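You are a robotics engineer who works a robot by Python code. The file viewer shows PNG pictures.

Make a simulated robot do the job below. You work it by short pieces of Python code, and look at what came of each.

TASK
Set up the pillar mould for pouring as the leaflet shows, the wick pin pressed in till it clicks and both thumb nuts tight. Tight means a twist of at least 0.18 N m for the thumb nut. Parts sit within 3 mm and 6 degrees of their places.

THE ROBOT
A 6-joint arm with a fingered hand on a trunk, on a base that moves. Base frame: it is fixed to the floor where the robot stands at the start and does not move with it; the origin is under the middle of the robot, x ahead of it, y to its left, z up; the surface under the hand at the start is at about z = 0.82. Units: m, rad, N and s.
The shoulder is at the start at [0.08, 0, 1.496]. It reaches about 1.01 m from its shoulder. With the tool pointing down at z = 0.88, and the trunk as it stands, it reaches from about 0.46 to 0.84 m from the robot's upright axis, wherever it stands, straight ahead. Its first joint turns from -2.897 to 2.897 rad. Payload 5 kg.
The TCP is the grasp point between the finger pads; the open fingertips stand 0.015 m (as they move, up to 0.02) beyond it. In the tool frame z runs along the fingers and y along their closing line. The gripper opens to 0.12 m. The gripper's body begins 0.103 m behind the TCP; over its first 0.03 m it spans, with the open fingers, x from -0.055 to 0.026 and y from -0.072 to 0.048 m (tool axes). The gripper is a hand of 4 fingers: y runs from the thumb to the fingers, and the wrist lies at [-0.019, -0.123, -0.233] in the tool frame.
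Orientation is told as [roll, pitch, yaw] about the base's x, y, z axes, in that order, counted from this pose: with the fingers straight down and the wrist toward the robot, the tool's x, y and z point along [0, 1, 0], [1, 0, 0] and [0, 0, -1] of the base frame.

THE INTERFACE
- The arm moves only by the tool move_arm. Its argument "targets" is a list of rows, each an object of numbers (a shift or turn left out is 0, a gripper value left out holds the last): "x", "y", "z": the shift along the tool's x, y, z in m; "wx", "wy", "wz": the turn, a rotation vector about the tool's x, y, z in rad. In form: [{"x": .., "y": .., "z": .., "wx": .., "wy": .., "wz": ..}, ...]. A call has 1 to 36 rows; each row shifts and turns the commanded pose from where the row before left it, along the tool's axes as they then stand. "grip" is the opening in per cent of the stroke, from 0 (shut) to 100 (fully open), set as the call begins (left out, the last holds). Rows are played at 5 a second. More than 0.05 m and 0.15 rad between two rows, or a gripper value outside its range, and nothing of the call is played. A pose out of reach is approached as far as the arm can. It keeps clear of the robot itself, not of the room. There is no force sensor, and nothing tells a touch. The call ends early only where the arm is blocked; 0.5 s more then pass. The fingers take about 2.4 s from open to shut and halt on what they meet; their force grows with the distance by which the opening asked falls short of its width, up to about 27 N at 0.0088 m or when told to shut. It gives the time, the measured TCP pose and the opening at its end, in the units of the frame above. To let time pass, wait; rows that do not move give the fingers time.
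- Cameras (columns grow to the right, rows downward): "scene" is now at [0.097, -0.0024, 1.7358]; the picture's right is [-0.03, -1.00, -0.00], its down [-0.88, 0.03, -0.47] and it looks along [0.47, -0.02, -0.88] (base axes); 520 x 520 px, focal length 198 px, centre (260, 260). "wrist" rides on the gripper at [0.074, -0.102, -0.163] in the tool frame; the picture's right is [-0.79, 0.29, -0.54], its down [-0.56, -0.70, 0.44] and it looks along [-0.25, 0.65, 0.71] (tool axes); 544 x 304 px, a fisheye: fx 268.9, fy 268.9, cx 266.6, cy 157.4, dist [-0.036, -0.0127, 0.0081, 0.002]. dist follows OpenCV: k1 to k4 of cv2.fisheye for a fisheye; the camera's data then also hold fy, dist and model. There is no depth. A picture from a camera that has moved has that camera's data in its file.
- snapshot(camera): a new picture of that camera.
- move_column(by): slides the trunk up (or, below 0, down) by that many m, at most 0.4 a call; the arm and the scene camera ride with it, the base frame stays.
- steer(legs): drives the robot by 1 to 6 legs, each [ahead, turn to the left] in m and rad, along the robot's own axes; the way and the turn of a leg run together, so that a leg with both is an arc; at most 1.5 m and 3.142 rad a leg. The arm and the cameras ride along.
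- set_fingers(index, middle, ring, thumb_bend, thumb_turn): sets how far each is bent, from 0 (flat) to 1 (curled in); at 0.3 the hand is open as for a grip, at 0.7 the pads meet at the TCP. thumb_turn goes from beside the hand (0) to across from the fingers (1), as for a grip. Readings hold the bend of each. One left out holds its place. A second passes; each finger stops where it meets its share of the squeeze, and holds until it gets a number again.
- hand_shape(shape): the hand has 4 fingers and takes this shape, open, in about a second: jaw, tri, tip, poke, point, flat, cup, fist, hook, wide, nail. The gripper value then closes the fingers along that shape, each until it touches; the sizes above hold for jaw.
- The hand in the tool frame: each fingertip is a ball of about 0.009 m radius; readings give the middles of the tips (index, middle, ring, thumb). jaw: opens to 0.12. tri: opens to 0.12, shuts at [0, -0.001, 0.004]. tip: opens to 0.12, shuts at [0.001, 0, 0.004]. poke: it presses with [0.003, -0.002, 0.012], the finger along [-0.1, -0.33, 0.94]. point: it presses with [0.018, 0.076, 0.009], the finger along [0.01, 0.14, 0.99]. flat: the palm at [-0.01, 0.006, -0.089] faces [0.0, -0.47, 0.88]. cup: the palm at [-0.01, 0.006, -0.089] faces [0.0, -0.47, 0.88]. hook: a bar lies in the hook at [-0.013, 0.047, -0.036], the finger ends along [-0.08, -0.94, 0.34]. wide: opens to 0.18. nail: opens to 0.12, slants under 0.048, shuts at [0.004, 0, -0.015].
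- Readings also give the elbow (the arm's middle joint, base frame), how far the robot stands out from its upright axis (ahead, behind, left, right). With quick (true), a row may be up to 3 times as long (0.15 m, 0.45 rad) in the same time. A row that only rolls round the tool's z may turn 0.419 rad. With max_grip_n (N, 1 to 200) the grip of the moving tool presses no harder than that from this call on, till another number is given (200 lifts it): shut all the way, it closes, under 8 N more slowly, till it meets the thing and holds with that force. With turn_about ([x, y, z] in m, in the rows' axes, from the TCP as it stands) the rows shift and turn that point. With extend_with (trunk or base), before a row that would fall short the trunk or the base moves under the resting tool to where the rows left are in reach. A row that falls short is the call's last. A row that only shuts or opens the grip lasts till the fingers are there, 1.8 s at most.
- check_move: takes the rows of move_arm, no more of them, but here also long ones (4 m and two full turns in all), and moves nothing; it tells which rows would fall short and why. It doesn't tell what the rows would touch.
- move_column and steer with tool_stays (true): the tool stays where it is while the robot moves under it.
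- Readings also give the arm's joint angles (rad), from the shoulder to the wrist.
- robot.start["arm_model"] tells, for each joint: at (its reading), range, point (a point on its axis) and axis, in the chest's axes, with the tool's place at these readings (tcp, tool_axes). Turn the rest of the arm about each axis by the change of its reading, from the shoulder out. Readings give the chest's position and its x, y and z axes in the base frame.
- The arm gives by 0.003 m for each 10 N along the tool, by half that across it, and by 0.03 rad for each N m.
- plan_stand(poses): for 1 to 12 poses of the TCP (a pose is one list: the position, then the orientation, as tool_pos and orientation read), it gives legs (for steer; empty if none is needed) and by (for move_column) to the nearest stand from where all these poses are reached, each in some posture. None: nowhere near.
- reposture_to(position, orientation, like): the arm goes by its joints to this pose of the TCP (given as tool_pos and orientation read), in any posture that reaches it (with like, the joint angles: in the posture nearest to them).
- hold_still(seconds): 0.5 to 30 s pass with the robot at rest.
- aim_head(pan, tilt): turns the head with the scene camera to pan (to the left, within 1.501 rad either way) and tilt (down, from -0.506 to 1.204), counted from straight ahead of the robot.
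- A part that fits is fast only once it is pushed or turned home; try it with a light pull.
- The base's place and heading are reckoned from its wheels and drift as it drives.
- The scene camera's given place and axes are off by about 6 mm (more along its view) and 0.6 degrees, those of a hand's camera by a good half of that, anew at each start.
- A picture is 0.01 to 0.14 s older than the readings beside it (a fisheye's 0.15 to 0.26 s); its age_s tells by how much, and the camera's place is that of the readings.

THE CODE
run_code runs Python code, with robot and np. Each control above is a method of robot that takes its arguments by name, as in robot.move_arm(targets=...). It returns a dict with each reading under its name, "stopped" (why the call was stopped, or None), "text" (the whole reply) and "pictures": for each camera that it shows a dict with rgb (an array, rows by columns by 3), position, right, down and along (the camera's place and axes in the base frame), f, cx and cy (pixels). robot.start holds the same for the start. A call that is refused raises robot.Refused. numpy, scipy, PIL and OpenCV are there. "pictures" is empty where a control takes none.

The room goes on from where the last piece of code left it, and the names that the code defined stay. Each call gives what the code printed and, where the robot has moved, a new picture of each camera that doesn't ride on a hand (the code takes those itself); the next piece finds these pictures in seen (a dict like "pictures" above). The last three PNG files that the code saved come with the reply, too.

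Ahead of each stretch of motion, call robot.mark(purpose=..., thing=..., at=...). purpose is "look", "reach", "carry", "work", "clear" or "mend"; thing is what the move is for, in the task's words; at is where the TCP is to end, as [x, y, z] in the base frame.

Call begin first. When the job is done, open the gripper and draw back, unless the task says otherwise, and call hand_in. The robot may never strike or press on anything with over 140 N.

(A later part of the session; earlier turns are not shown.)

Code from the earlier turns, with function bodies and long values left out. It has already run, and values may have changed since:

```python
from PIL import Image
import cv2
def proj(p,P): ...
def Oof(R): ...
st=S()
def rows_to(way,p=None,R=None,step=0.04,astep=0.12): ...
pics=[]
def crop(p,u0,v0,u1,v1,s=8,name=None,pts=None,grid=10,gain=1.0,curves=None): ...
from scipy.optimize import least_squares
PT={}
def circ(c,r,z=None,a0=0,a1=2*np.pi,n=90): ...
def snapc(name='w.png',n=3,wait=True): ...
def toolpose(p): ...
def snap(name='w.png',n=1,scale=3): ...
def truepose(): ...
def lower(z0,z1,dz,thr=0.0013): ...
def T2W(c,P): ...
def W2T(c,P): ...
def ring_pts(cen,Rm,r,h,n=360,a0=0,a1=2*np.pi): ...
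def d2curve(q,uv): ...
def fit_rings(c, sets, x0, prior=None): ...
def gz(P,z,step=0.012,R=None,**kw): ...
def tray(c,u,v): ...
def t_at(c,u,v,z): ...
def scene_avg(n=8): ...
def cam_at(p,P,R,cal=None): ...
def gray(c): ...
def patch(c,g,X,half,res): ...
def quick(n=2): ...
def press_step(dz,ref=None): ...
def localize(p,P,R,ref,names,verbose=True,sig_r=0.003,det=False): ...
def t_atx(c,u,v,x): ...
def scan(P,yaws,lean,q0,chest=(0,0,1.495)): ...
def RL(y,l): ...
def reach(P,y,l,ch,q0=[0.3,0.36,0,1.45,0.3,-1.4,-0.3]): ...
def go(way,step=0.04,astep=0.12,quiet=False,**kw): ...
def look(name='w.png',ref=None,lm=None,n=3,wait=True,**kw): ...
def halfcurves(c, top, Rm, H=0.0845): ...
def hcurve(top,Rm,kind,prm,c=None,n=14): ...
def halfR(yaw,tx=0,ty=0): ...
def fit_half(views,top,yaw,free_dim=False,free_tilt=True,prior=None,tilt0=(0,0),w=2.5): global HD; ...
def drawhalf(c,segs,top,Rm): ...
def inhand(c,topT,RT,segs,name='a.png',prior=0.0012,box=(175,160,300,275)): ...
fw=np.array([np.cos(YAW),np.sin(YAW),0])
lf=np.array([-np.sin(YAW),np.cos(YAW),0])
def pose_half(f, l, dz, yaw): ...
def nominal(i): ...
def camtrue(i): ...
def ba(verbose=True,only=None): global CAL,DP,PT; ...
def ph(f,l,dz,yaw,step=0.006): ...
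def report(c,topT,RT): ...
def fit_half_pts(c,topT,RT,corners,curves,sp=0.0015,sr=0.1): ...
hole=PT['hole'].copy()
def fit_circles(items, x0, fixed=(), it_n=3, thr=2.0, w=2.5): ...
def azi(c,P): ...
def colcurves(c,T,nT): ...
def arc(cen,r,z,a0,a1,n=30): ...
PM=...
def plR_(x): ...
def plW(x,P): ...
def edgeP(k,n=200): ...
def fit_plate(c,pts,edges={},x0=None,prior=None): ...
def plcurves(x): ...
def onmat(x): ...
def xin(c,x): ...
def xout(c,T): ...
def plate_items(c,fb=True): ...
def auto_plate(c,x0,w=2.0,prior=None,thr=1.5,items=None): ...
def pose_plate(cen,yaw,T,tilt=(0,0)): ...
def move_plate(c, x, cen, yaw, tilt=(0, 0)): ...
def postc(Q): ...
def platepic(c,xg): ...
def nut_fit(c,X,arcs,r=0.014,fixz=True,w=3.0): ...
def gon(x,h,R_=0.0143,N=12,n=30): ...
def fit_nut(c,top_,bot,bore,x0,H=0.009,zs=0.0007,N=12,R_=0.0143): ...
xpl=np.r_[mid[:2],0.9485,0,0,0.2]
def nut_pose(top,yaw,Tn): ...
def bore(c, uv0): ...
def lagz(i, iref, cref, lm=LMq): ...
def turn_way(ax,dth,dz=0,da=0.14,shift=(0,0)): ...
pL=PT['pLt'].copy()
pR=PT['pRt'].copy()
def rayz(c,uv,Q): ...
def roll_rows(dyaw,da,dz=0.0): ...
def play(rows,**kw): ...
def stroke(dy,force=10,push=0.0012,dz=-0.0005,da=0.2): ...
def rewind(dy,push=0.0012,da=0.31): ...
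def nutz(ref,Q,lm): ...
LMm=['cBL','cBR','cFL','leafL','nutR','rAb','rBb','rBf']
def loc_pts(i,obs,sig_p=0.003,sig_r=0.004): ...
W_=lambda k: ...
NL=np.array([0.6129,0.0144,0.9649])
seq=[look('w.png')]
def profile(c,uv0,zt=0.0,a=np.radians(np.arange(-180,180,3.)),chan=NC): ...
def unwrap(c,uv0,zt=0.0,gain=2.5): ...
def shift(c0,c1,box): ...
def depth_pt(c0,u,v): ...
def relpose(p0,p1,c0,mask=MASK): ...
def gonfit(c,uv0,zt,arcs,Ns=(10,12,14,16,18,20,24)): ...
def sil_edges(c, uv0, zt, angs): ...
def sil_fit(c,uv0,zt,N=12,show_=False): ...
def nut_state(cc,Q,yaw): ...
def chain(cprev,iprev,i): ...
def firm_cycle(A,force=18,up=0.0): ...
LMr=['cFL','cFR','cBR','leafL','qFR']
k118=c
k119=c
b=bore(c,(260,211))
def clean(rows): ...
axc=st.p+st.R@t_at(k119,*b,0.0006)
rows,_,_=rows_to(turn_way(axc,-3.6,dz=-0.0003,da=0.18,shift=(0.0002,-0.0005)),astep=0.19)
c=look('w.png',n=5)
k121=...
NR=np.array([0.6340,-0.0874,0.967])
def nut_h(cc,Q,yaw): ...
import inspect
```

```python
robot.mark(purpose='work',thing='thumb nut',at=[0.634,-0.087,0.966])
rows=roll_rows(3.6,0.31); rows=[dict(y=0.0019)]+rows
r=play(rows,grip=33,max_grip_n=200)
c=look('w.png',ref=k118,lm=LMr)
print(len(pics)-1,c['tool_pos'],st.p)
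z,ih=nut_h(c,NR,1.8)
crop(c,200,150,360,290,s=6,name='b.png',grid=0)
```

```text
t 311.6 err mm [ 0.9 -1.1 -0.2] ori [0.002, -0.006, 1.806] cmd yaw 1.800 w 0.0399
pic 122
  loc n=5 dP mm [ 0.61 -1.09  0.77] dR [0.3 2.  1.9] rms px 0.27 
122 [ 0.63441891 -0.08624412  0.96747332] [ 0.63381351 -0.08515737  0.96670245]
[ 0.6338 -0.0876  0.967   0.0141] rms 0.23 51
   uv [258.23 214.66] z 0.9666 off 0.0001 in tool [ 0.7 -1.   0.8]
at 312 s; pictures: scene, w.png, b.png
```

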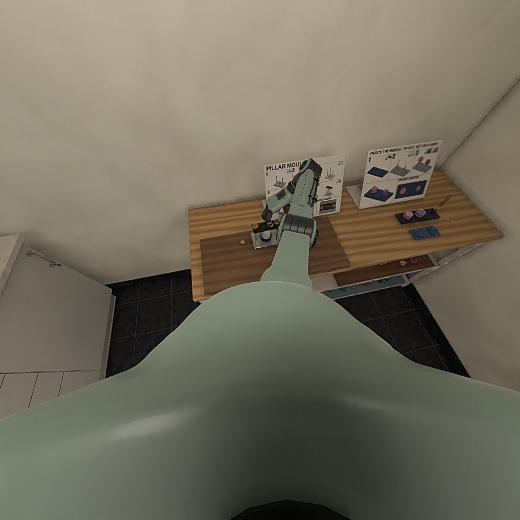

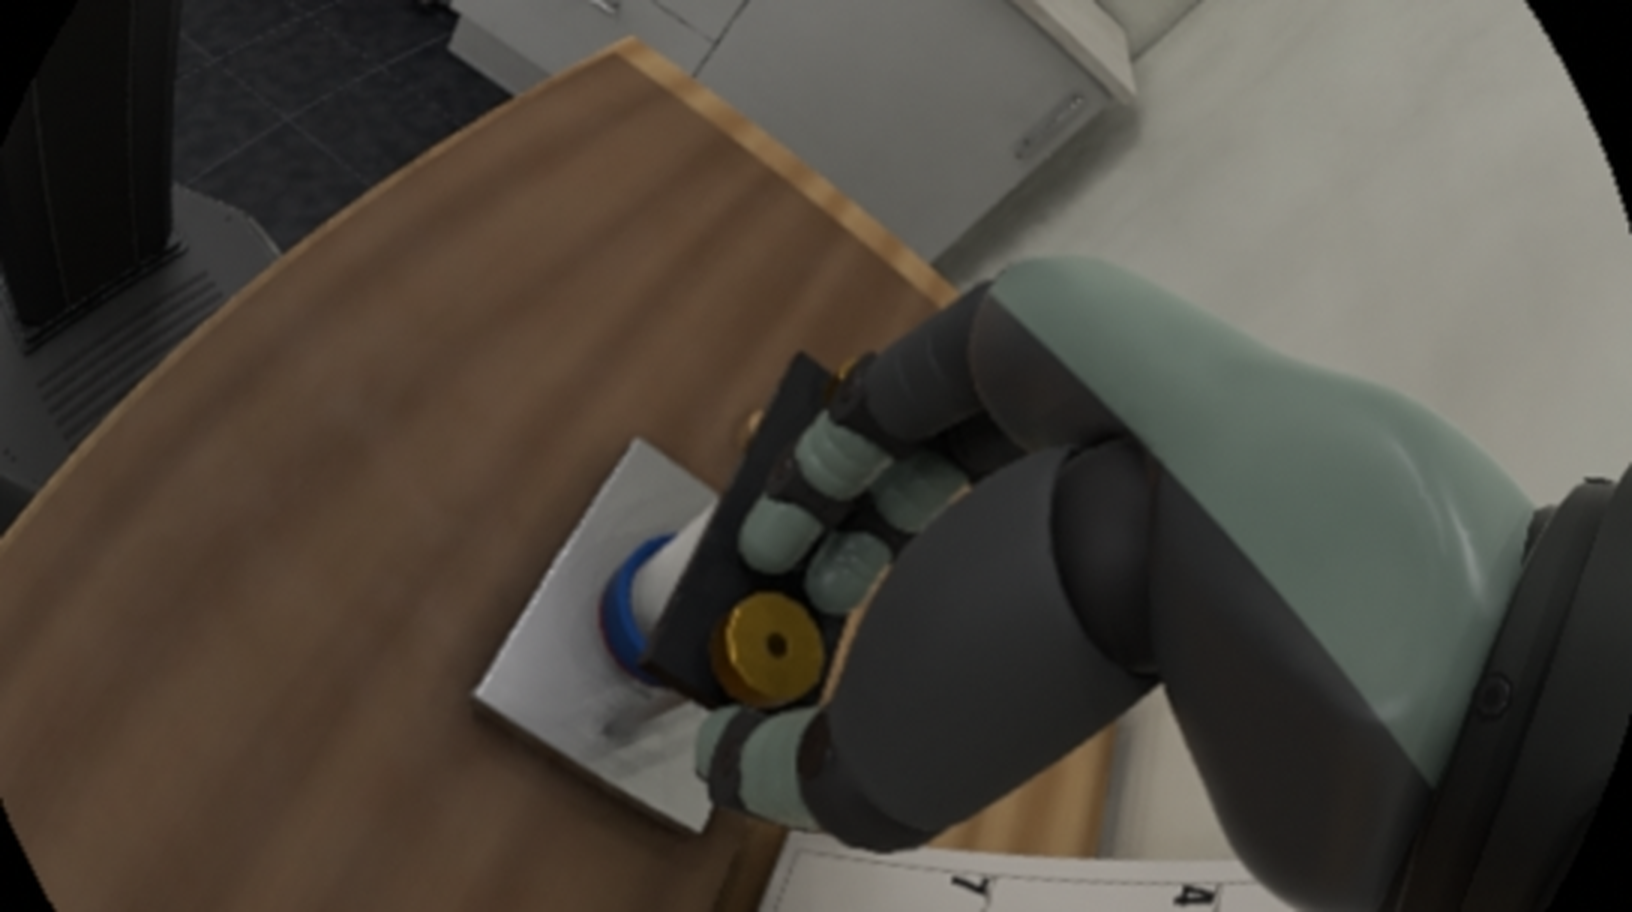

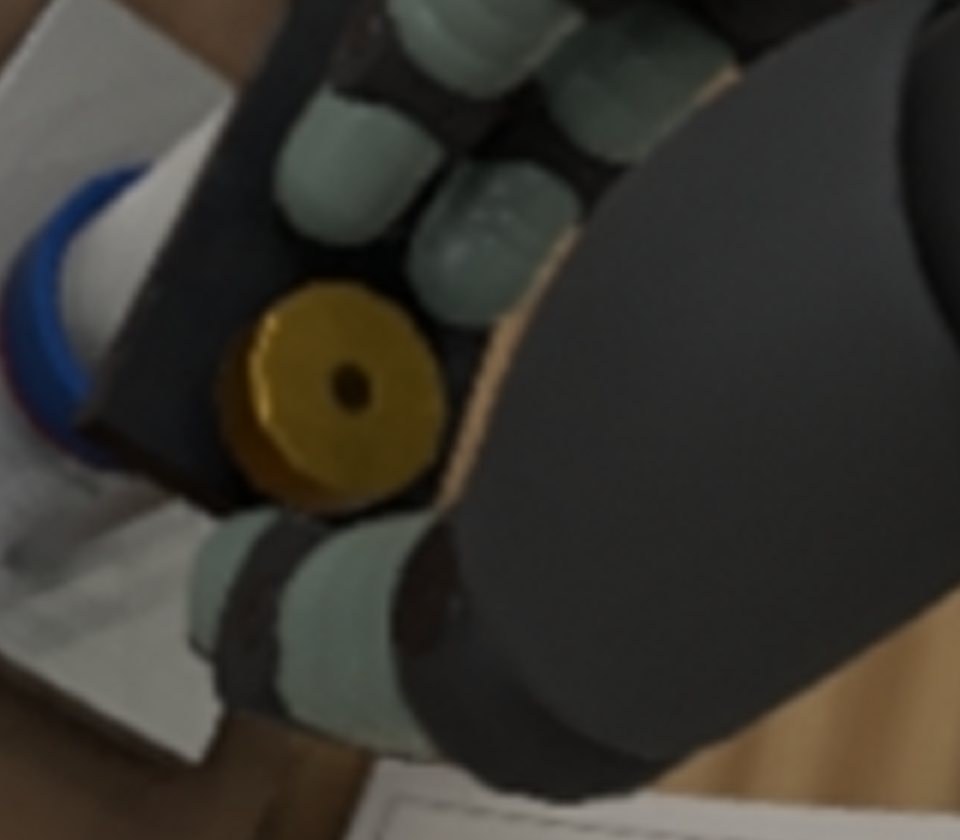

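```python
k122=c
r=play([{}]+roll_rows(-3.6,0.2,dz=-0.0008),grip=0,max_grip_n=10)
for i in range(2):
    r=play([{}]+roll_rows(3.6,0.31),grip=33,max_grip_n=200)
    r=play([{}]+roll_rows(-3.6,0.2,dz=-0.0005),grip=0,max_grip_n=10)
r=play([{}],grip=33,max_grip_n=200)
c=look('w.png',n=6); i=len(pics)-1
cc=chain(k121,121,i); print(i,cc['tool_pos'],st.p)
z,ih=nut_h(cc,NR,-1.8)
crop(cc,200,150,360,290,s=6,name='b.png',grid=0,gain=1.5)
```

```text
t 317.2 err mm [-1.  -1.9  1.2] ori [-0.003, -0.005, -1.797] cmd yaw -1.800 w 0.0173
t 321.8 err mm [ 1.6 -0.5  1.1] ori [0.002, -0.006, 1.806] cmd yaw 1.800 w 0.0406
t 326.9 err mm [ 0.5 -2.9  1.3] ori [-0.002, -0.003, -1.797] cmd yaw -1.800 w 0.019
t 331.4 err mm [0.1 1.4 1.2] ori [0.001, -0.004, 1.803] cmd yaw 1.800 w 0.0402
t 336.4 err mm [-1.6 -2.2  2.1] ori [0.005, -0.003, -1.799] cmd yaw -1.800 w 0.0172
t 338.1 err mm [ 0.7 -0.7  1.7] ori [-0.004, -0.001, -1.794] cmd yaw -1.800 w 0.0408
pic 123
rel dP mm [-0.34 -1.35 -0.17] dR mrad [-1.48 -3.46 -0.31] n 229 med res 0.05 sd [0.02 0.02 0.05 0.14 0.14 0.06]
123 [ 0.63409665 -0.08605631  0.96632285] [ 0.63381351 -0.08515737  0.96490245]
[ 0.6346 -0.0863  0.967   0.0135] rms 0.44 47
   uv [259.95 213.08] z 0.9654 off 0.0004 in tool [0.2 1.3 0.9]
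at 339 s; pictures: scene, w.png, b.png
```

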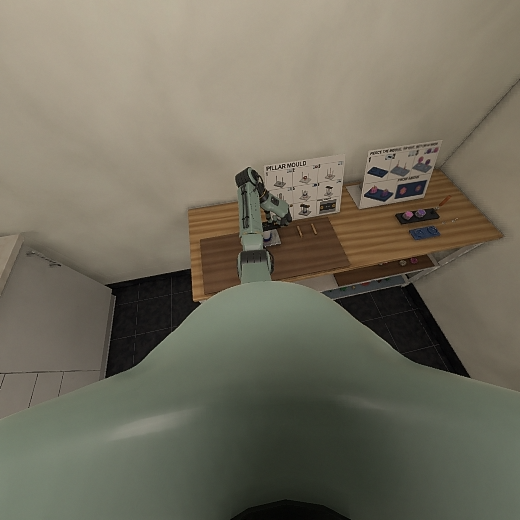

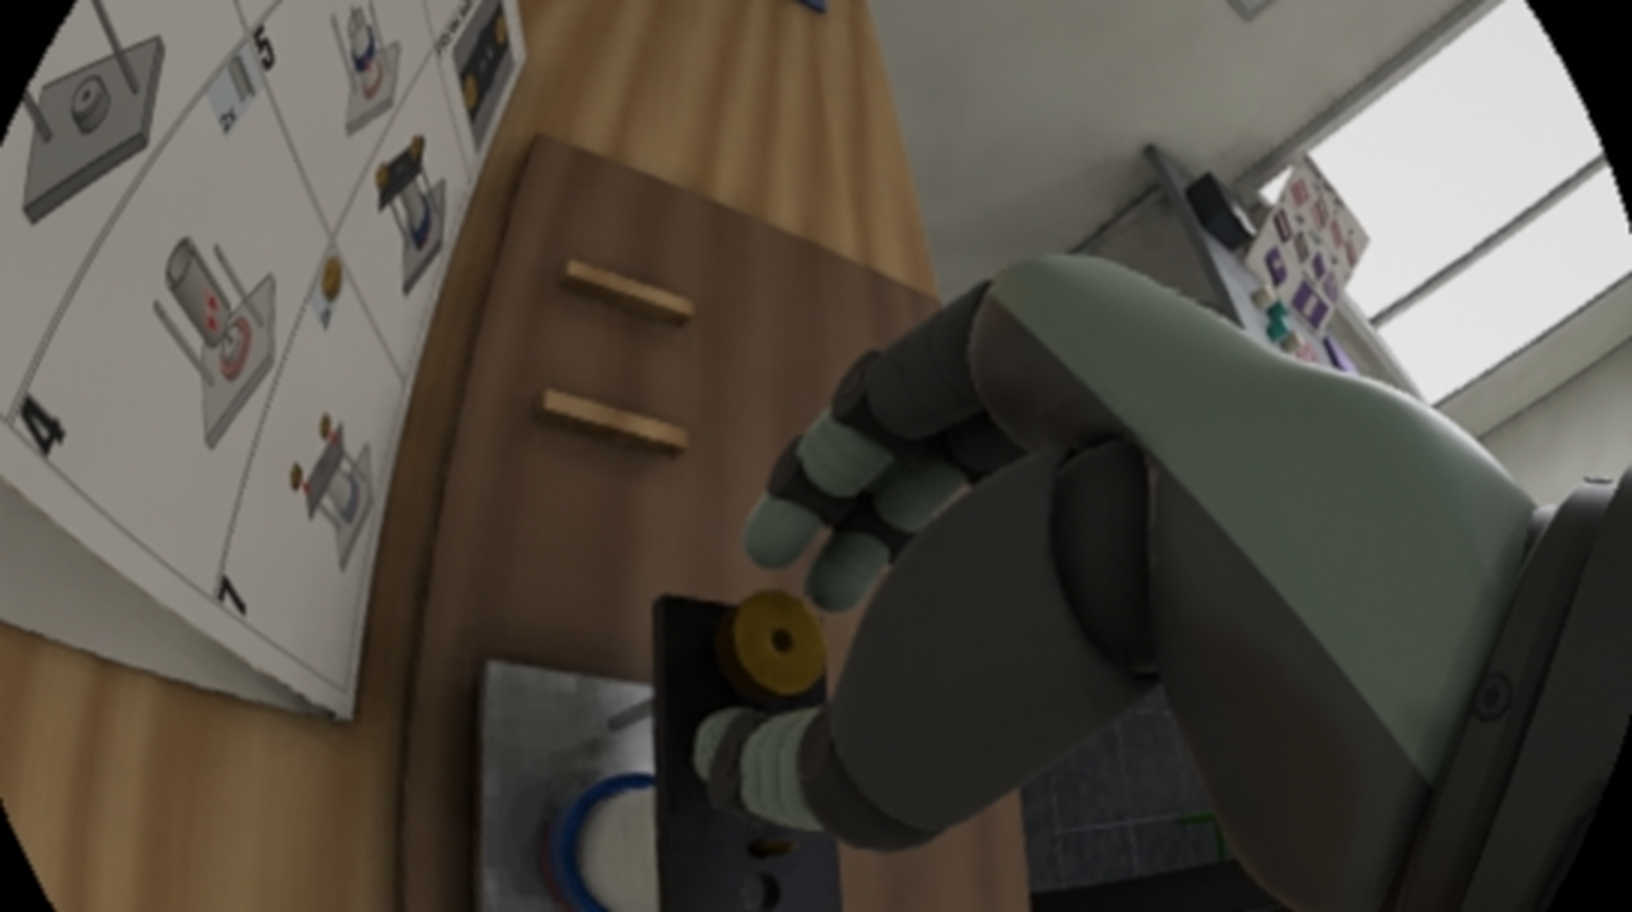

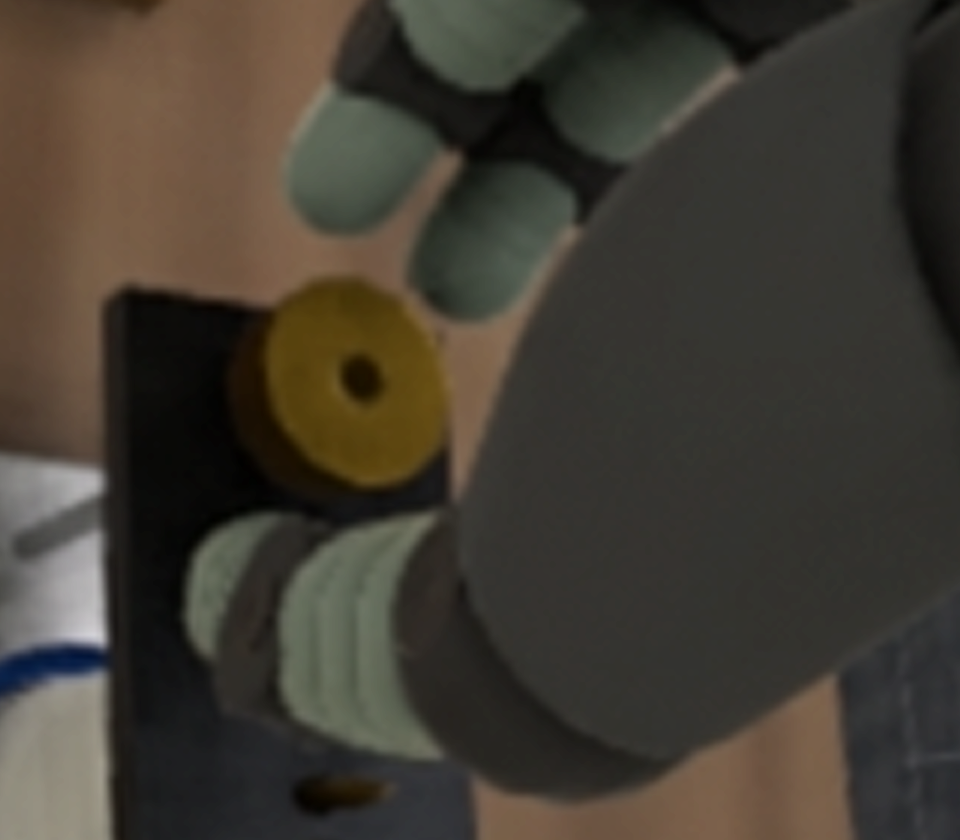

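```python
k123=cc; st.p=np.array([0.6341,-0.0850,0.9664])
for i in range(3):
    r=play(roll_rows(3.6,0.31,dz=-0.0004) if i==0 else [{}]+roll_rows(3.6,0.31,dz=-0.0004),grip=33,max_grip_n=200)
    r=play([{}]+roll_rows(-3.6,0.2,dz=-0.0005),grip=0,max_grip_n=10)
r=play([{}],grip=33,max_grip_n=200)
c=look('w.png',n=6); i=len(pics)-1
cc=chain(k121,121,i); print(i,cc['tool_pos'],st.p)
z,ih=nut_h(cc,NR,-1.8)
crop(cc,200,150,360,290,s=6,name='b.png',grid=0,gain=1.5)
```

```text
t 341.8 err mm [0.6 0.9 1.1] ori [-0.001, -0.002, 1.809] cmd yaw 1.800 w 0.0406
t 346.9 err mm [-2.  -2.5  2.3] ori [0.001, 0.001, -1.802] cmd yaw -1.800 w 0.0168
t 351.3 err mm [0.2 0.1 1.1] ori [0.001, -0.004, 1.81] cmd yaw 1.800 w 0.0398
t 356.4 err mm [-1.  -2.6  3.5] ori [0.003, -0.005, -1.799] cmd yaw -1.800 w 0.0145
t 361.0 err mm [0.4 0.  1.9] ori [0.007, 0.001, 1.806] cmd yaw 1.800 w 0.0395
t 366.4 err mm [-0.1 -1.7  3.5] ori [-0.004, -0.003, -1.795] cmd yaw -1.800 w 0.0182
t 368.0 err mm [-0.1 -1.7  3.4] ori [-0.004, -0.003, -1.795] cmd yaw -1.800 w 0.0373
pic 124
rel dP mm [ 0.02 -1.16  0.21] dR mrad [-0.    0.56 -0.8 ] n 229 med res 0.05 sd [0.02 0.03 0.05 0.14 0.15 0.06]
124 [ 0.63445478 -0.08585904  0.96670742] [ 0.6341 -0.085   0.9637]
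[ 0.6354 -0.0851  0.967   0.0134] rms 0.36 50
   uv [259.07 214.35] z 0.9635 off 0.0009 in tool [-0.1  1.6  3.2]
at 369 s; pictures: scene, w.png, b.png
```

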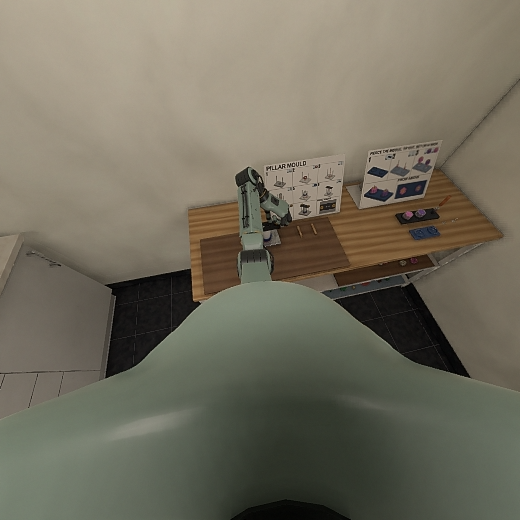

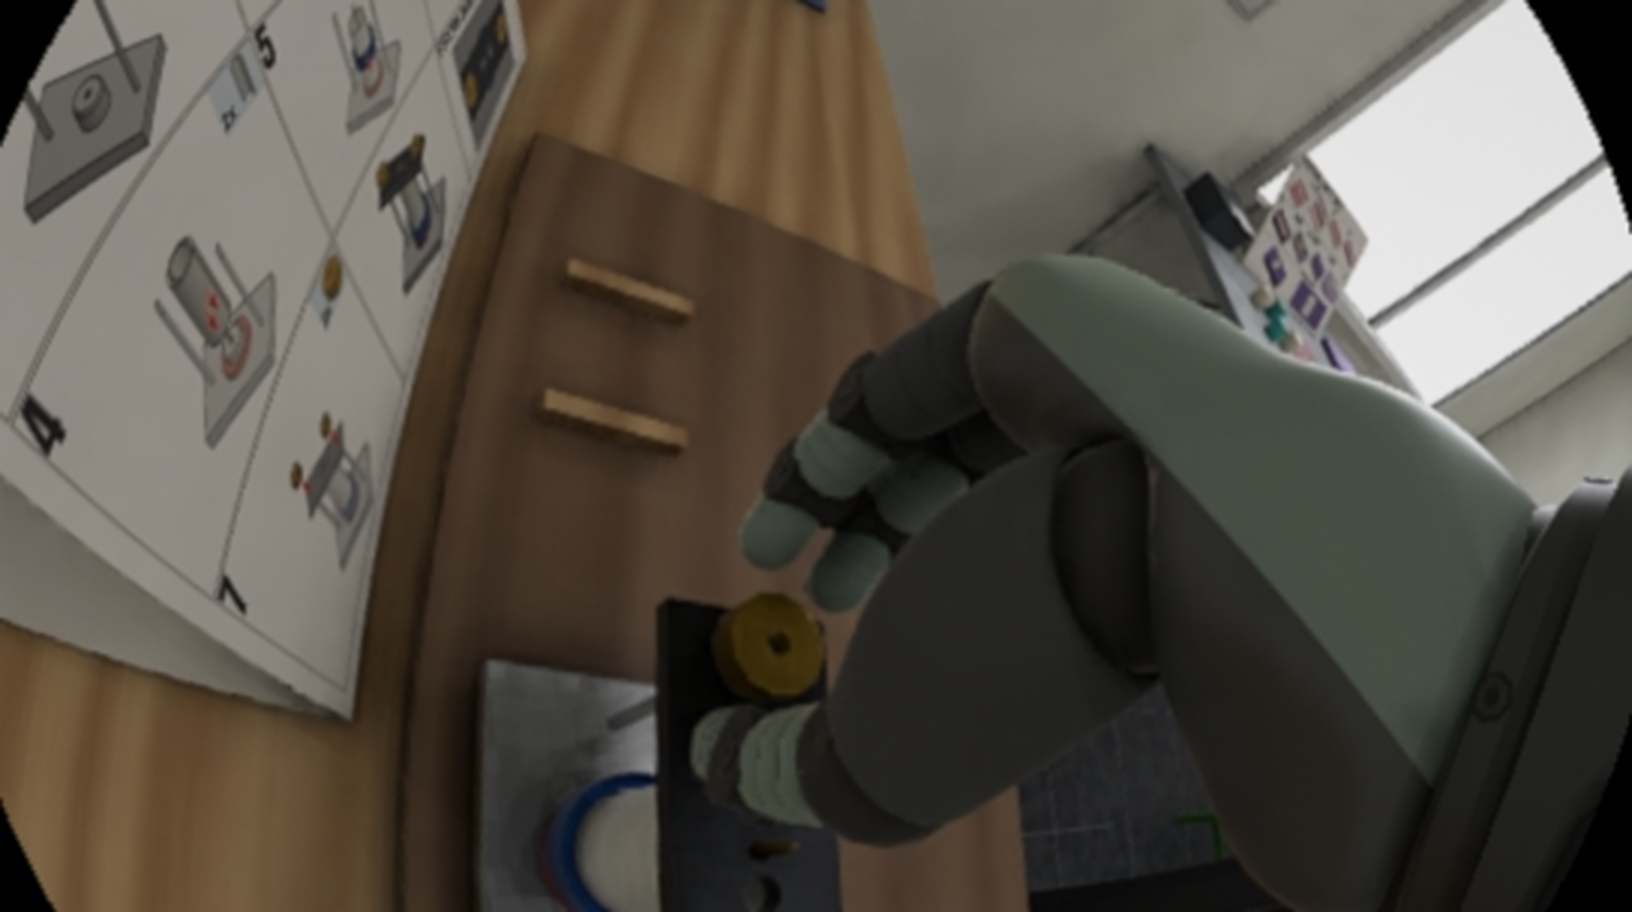

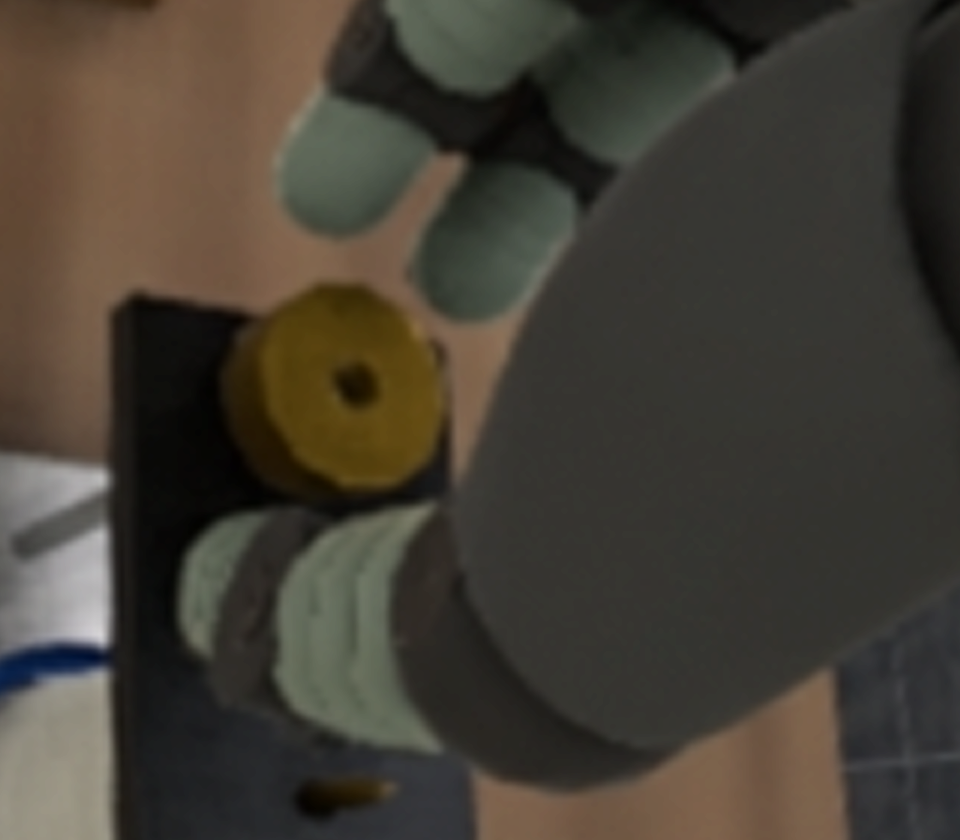

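```python
k124=cc; st.p=np.array([0.6341,-0.0850,0.9667])
rows=roll_rows(3.6,0.31); rows=[dict(z=0.0025,wz=-0.12)]+roll_rows(3.48,0.31)
r=play(rows,grip=33,max_grip_n=200)
r=play([{}]+roll_rows(-3.6,0.2),grip=0,max_grip_n=10)
r=play([{}]+roll_rows(3.6,0.31),grip=33,max_grip_n=200)
r=play([{}]+roll_rows(-3.6,0.2),grip=0,max_grip_n=10)
cg=look('g.png',wait=False); print(st.r['fingertips'],'thumb',shift(seq[0],cg,(240,228,270,252)))
r=play([{}],grip=33,max_grip_n=200)
c=look('w.png',n=6); i=len(pics)-1
cc=chain(k121,121,i); print(i,cc['tool_pos'],st.p)
z,ih=nut_h(cc,NR,-1.8)
crop(cc,200,150,360,290,s=6,name='b.png',grid=0,gain=1.5)
```

```text
t 371.7 err mm [ 0.8 -1.7 -1.2] ori [0.002, -0.002, 1.809] cmd yaw 1.800 w 0.0382
t 376.8 err mm [ 2.1 -2.5 -0.4] ori [0.001, -0.007, -1.797] cmd yaw -1.800 w 0.0157
t 381.2 err mm [-0.1  0.  -2.4] ori [0.003, -0.006, 1.809] cmd yaw 1.800 w 0.0395
t 386.1 err mm [ 1.9 -0.9 -0. ] ori [0.001, -0.005, -1.804] cmd yaw -1.800 w 0.0121
pic 125
[[0.0109, 0.0085, 0.0032], [-0.0116, 0.0183, 0.0064], [-0.0325, -0.005, -0.0782], [0.0026, -0.0153, 0.0028]] thumb [-0.41 -5.58  0.94]
t 387.9 err mm [-1.1  0.  -0.3] ori [-0.002, -0.001, -1.797] cmd yaw -1.800 w 0.0371
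pic 126
rel dP mm [-0.49 -0.7  -2.59] dR mrad [ 0.46 -2.85 -3.05] n 229 med res 0.05 sd [0.02 0.03 0.06 0.15 0.15 0.06]
126 [ 0.63393999 -0.08540284  0.96391041] [ 0.6341 -0.085   0.9642]
[ 0.6324 -0.0857  0.967   0.0134] rms 0.33 49
   uv [263.96 212.92] z 0.9671 off 0.0023 in tool [ 0.5  1.9 -3.2]
at 389 s; pictures: scene, g.png, w.png, b.png
```

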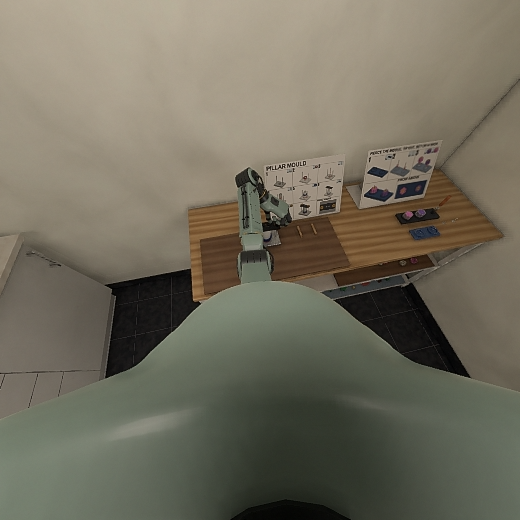

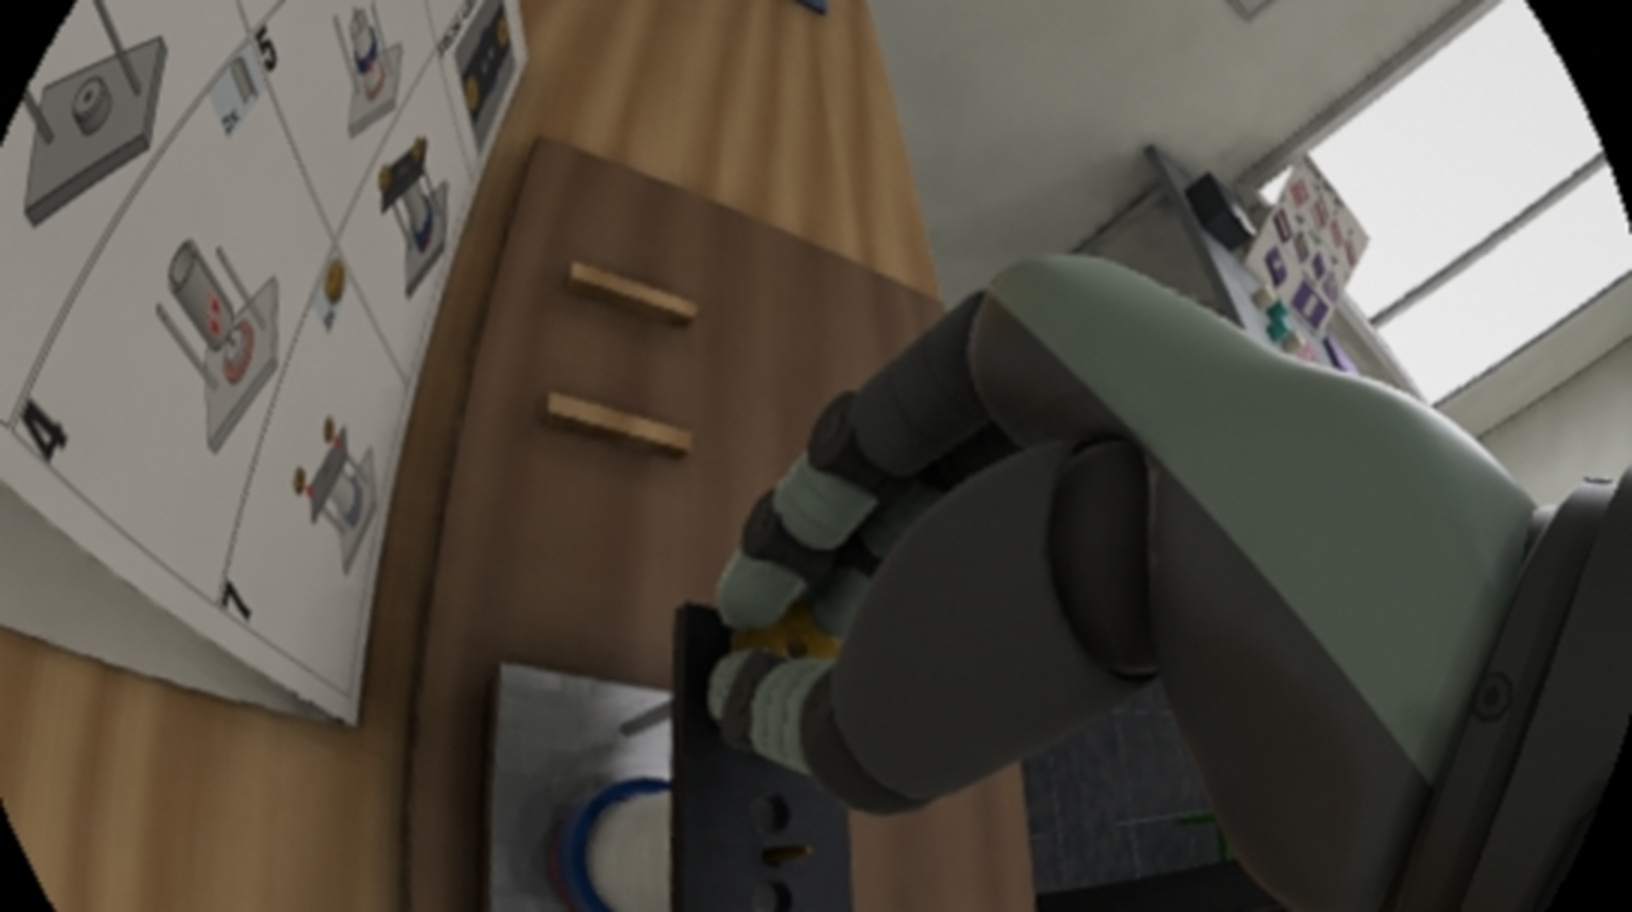

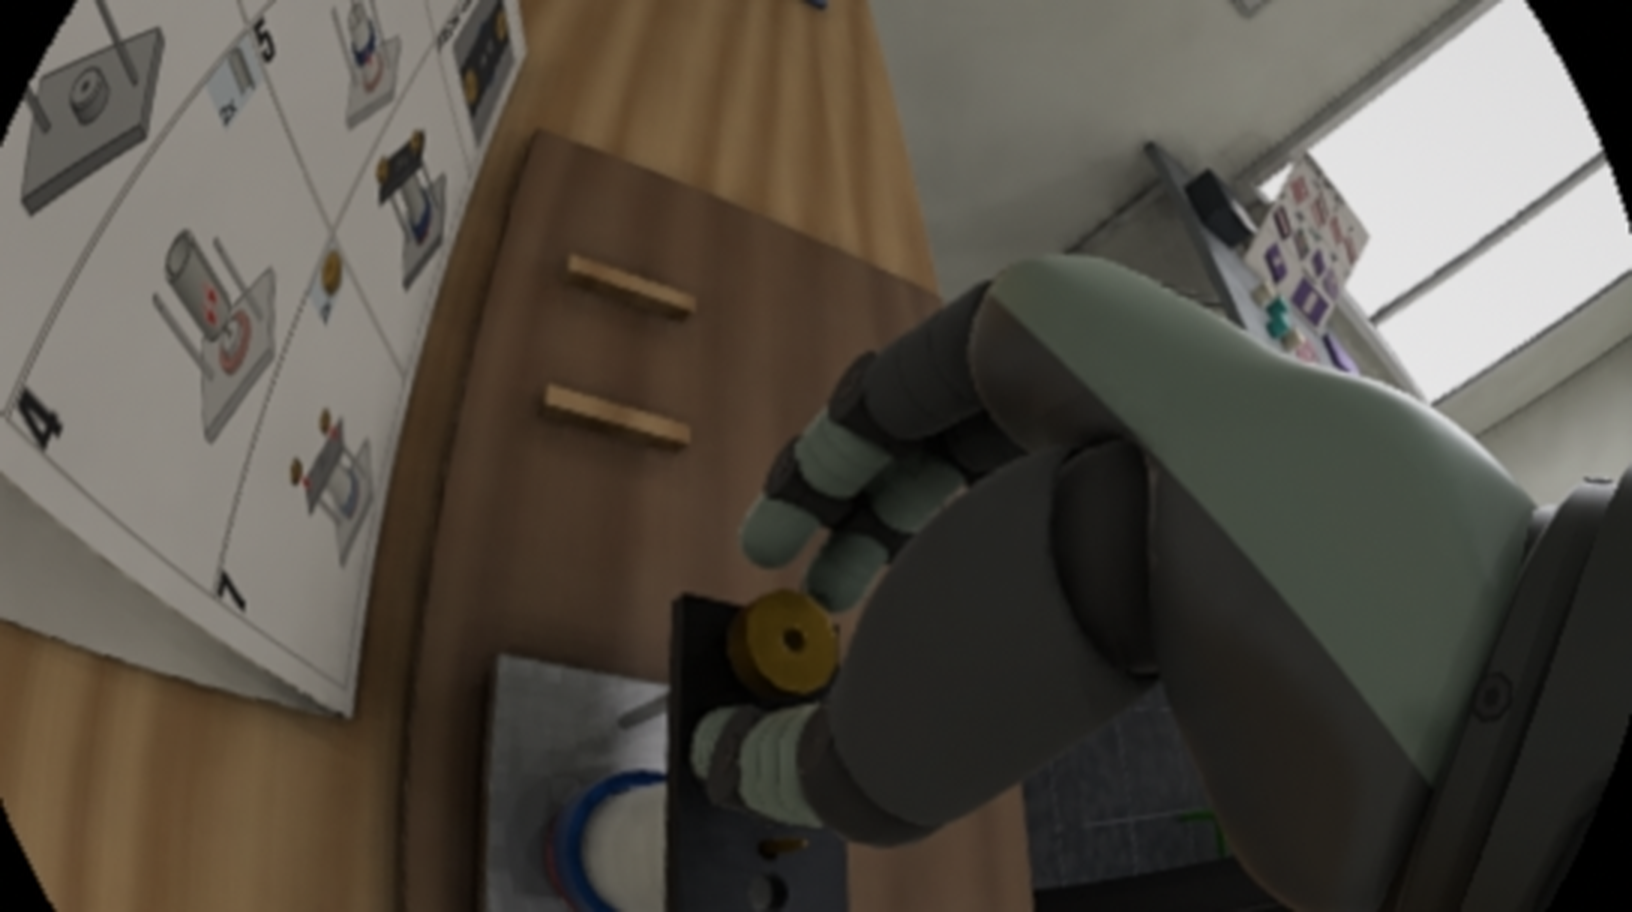

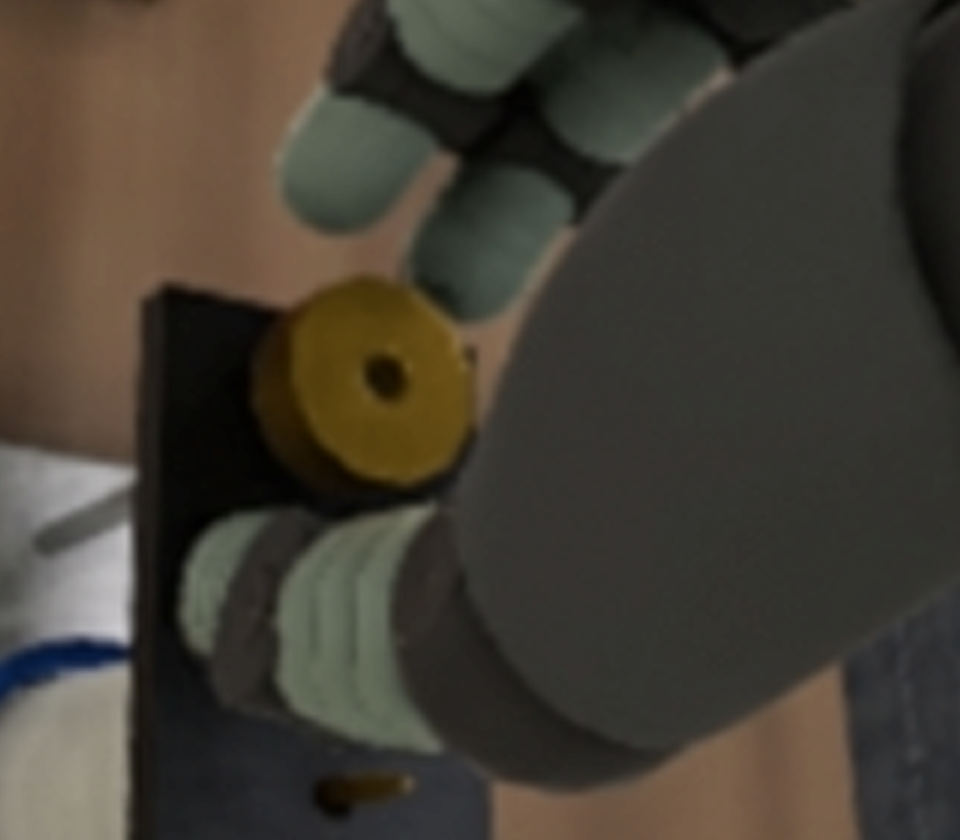

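```python
k126=cc
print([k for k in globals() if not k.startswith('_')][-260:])
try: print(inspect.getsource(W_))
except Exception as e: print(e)
for k in ['BL','BR','FL','FR']:
    try: print(k,W_(k))
    except Exception as e: print(k,e)
print(pL,pR,hole,fw,lf,xpl,PM)
a=crop(k124,150,190,300,304,s=6,grid=10,gain=1.6); b=crop(k126,150,190,300,304,s=6,grid=10,gain=1.6)
Image.fromarray(np.hstack([a,b])).save('a.png')
```

```text
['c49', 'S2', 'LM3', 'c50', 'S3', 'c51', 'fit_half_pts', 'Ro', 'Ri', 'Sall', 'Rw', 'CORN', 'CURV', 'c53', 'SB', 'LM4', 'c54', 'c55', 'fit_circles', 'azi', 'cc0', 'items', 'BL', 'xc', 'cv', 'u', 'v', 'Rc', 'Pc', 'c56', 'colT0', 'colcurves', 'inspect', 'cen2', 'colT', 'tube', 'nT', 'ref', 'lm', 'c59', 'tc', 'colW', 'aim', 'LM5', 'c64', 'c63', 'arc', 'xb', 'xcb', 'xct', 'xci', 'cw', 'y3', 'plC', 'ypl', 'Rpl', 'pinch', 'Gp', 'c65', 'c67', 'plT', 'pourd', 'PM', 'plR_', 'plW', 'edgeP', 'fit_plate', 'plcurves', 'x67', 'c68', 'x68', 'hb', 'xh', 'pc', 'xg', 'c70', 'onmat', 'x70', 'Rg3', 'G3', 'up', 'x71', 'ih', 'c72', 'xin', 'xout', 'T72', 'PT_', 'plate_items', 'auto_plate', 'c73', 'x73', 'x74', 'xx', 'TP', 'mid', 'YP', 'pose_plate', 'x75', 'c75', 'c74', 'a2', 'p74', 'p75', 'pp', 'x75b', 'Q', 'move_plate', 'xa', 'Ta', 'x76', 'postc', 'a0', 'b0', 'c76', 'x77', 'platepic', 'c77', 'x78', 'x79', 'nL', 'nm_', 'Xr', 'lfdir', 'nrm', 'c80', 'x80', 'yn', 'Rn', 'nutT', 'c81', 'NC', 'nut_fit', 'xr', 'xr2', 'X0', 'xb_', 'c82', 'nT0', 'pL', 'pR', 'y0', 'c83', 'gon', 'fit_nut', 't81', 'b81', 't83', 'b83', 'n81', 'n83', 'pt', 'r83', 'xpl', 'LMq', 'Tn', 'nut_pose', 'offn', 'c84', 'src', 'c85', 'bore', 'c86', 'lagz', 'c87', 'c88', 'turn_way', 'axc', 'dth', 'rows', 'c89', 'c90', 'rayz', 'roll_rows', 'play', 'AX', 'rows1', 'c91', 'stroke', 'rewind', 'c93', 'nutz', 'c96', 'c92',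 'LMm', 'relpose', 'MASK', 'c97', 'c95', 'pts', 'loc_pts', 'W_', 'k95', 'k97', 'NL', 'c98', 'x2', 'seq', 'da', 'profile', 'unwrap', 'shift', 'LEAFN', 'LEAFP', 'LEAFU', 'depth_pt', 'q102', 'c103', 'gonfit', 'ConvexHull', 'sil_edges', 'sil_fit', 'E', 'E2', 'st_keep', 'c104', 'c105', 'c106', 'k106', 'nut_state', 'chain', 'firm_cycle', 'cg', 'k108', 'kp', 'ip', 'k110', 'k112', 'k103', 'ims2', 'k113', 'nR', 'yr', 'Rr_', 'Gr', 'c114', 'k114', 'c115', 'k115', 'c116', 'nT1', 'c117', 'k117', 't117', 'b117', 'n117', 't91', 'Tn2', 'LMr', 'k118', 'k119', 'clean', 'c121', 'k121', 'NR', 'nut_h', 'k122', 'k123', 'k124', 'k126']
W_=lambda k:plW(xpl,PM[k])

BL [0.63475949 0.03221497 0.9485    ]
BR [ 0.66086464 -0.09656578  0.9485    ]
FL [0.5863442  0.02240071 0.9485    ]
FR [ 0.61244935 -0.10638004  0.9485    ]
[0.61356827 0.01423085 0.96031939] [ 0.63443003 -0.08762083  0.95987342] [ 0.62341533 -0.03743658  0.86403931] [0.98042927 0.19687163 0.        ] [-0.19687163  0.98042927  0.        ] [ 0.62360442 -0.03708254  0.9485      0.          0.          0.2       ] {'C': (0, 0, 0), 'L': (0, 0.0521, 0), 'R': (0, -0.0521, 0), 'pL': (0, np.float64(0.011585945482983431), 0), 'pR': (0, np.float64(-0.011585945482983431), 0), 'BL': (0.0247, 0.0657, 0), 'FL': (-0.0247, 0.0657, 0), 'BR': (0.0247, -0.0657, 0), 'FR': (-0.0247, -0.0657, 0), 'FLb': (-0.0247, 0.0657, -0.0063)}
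at 389 s; pictures: a.png
```

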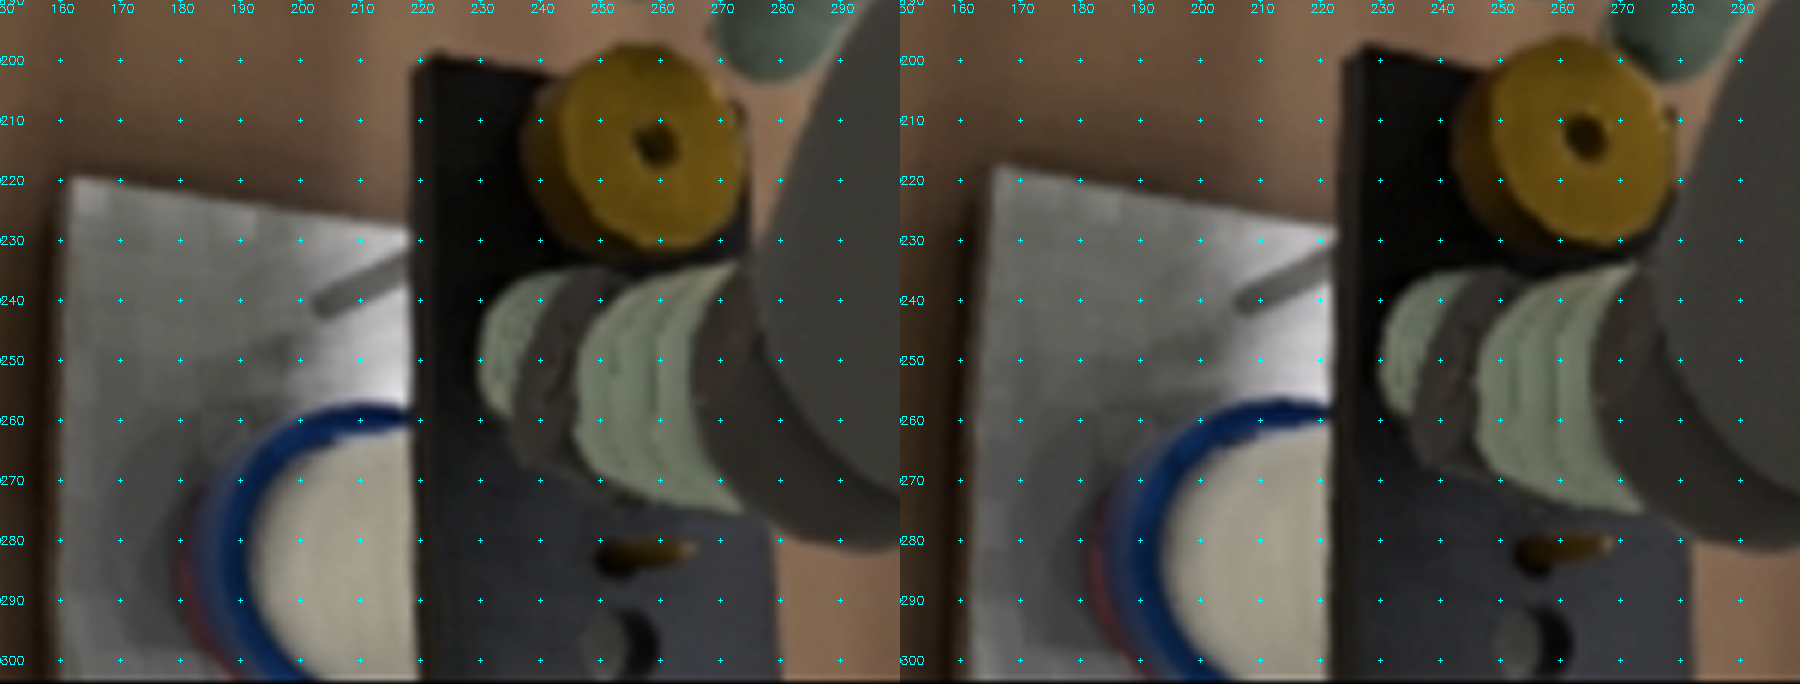

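```python
def unz(c,uv,z):
    s=least_squares(lambda x:proj(c,np.r_[x,z])-np.array(uv),[0.63,-0.05]); return s.x
def edge_pts(c,along,fixed_rng,search,sign=1):
    g=cv2.GaussianBlur(c['rgb'].astype(np.float32).mean(2),(0,0),0.7); out=[]
    for a in fixed_rng:
        lo,hi=search(a)
        prof=g[a,lo:hi] if along=='u' else g[lo:hi,a]
        d=np.gradient(prof)*sign; k=int(np.clip(d.argmax(),1,len(d)-2)); dk=(d[k-1]-d[k+1])/2/(d[k-1]-2*d[k]+d[k+1])
        out.append((lo+k+dk,a) if along=='u' else (a,lo+k+dk))
    return np.array(out)
def base_pose(c,zb=0.852):
    e1=edge_pts(c,'u',range(226,300,3),lambda v:(152,176)); e2=edge_pts(c,'v',range(172,214,2),lambda u:(210,234))
    P1=np.array([unz(c,q,zb) for q in e1]); P2=np.array([unz(c,q,zb) for q in e2])
    def line(P):
        m=P.mean(0); d=np.linalg.svd(P-m)[2][0]; return m,d
    m1,d1=line(P1); m2,d2=line(P2)
    t=np.linalg.solve(np.c_[d1,-d2],m2-m1); C=m1+t[0]*d1
    a1=np.degrees(np.arctan(-d1[0]/d1[1])); a2=np.degrees(np.arctan(d2[1]/d2[0]))
    print('corner',np.round(C,4),'ang %.2f %.2f'%(a1,a2)); return C,a1
for k in (k121,k123,k124,k126): base_pose(k)
for k,uv in ((k124,(265.5,281.3)),(k126,(268,280.3))): print('pin',unz(k,uv,0.965))
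for k,uv in ((k124,(202.5,241)),(k126,(206.5,240.5))): print('foot',unz(k,uv,0.852))
```

```text
corner [ 0.6889 -0.0931] ang 11.82 10.66
corner [ 0.6885 -0.0934] ang 11.80 10.33
corner [ 0.6881 -0.0934] ang 11.24 10.50
corner [ 0.6848 -0.0957] ang 9.58 8.46
pin [ 0.62211144 -0.03637879]
pin [ 0.62150383 -0.03648513]
foot [ 0.63779935 -0.08484926]
foot [ 0.6341391 -0.0855371]
at 389 s; pictures: none, as the robot has not moved
```

```python
k125=chain(k121,121,125); print(k125['tool_pos'],Oof(k125['tool_R']),Oof(k126['tool_R'])); base_pose(k125)
def rot2(P,a,C,t=(0,0)):
    c_,s_=np.cos(a),np.sin(a); P=np.array(P,float).copy(); P[:2]=np.array([[c_,-s_],[s_,c_]])@(P[:2]-C)+C+t; return P
# rigid motion from corner + angle (k121 -> k126)
C0,a0_=np.array([0.6887,-0.0932]),11.15; C1,a1_=np.array([0.6848,-0.0957]),9.02
NR2=rot2(NR,np.radians(a1_-a0_),C0,C1-C0); NL2=rot2(NL,np.radians(a1_-a0_),C0,C1-C0); print(NR2,NL2,rot2(hole,np.radians(a1_-a0_),C0,C1-C0))
nut_h(k126,NR2,-1.8)
a=crop(k125,200,170,320,290,s=7,grid=0,gain=1.8); b=crop(k126,200,170,320,290,s=7,grid=0,gain=1.8)
Image.fromarray(np.hstack([a,b])).save('a.png')
for k in (k123,k124,k126): nut_state(k,NR,-1.8)
```

```text
rel dP mm [ 1.49 -2.24 -1.48] dR mrad [-3.56 -4.76 -1.28] n 226 med res 0.07 sd [0.03 0.03 0.06 0.18 0.17 0.07]
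[ 0.63592641 -0.08694465  0.96501143] [ 8.68955364e-03  4.30350818e-04 -1.79891519e+00] [ 0.00592717  0.0039161  -1.80068133]
corner [ 0.6849 -0.0953] ang 9.64 8.76
[ 0.63035336 -0.08787098  0.967     ] [0.61305154 0.01464291 0.9649    ] [ 0.62163299 -0.03754867  0.86403931]
[ 0.6323 -0.0857  0.967   0.0134] rms 0.40 45
   uv [264.07 213.03] z 0.9631 off 0.0004 in tool [-2.9  3.2  0.8]
[ 0.6346 -0.0863  0.967   0.0135] rms 0.44 47
   uv [259.95 213.08] z 0.9654 off 0.0004 in tool [0.2 1.3 0.9]
N 12 n 20 phase 9.0 cost min 5 max 522 [ 18  10   6   5  68 487 474 459 511 518]
[ 0.6354 -0.0851  0.967   0.0134] rms 0.36 50
   uv [259.07 214.35] z 0.9635 off 0.0009 in tool [-0.1  1.6  3.2]
N 12 n 18 phase 1.5 cost min 6 max 23 [ 8  7 13 23  9 11 15 17 16 15]
[ 0.6324 -0.0857  0.967   0.0134] rms 0.33 49
   uv [263.96 212.92] z 0.9671 off 0.0023 in tool [ 0.5  1.9 -3.2]
N 12 n 26 phase 21.0 cost min 15 max 34 [32 34 33 29 25 21 15 15 22 28]
at 389 s; pictures: a.png
```

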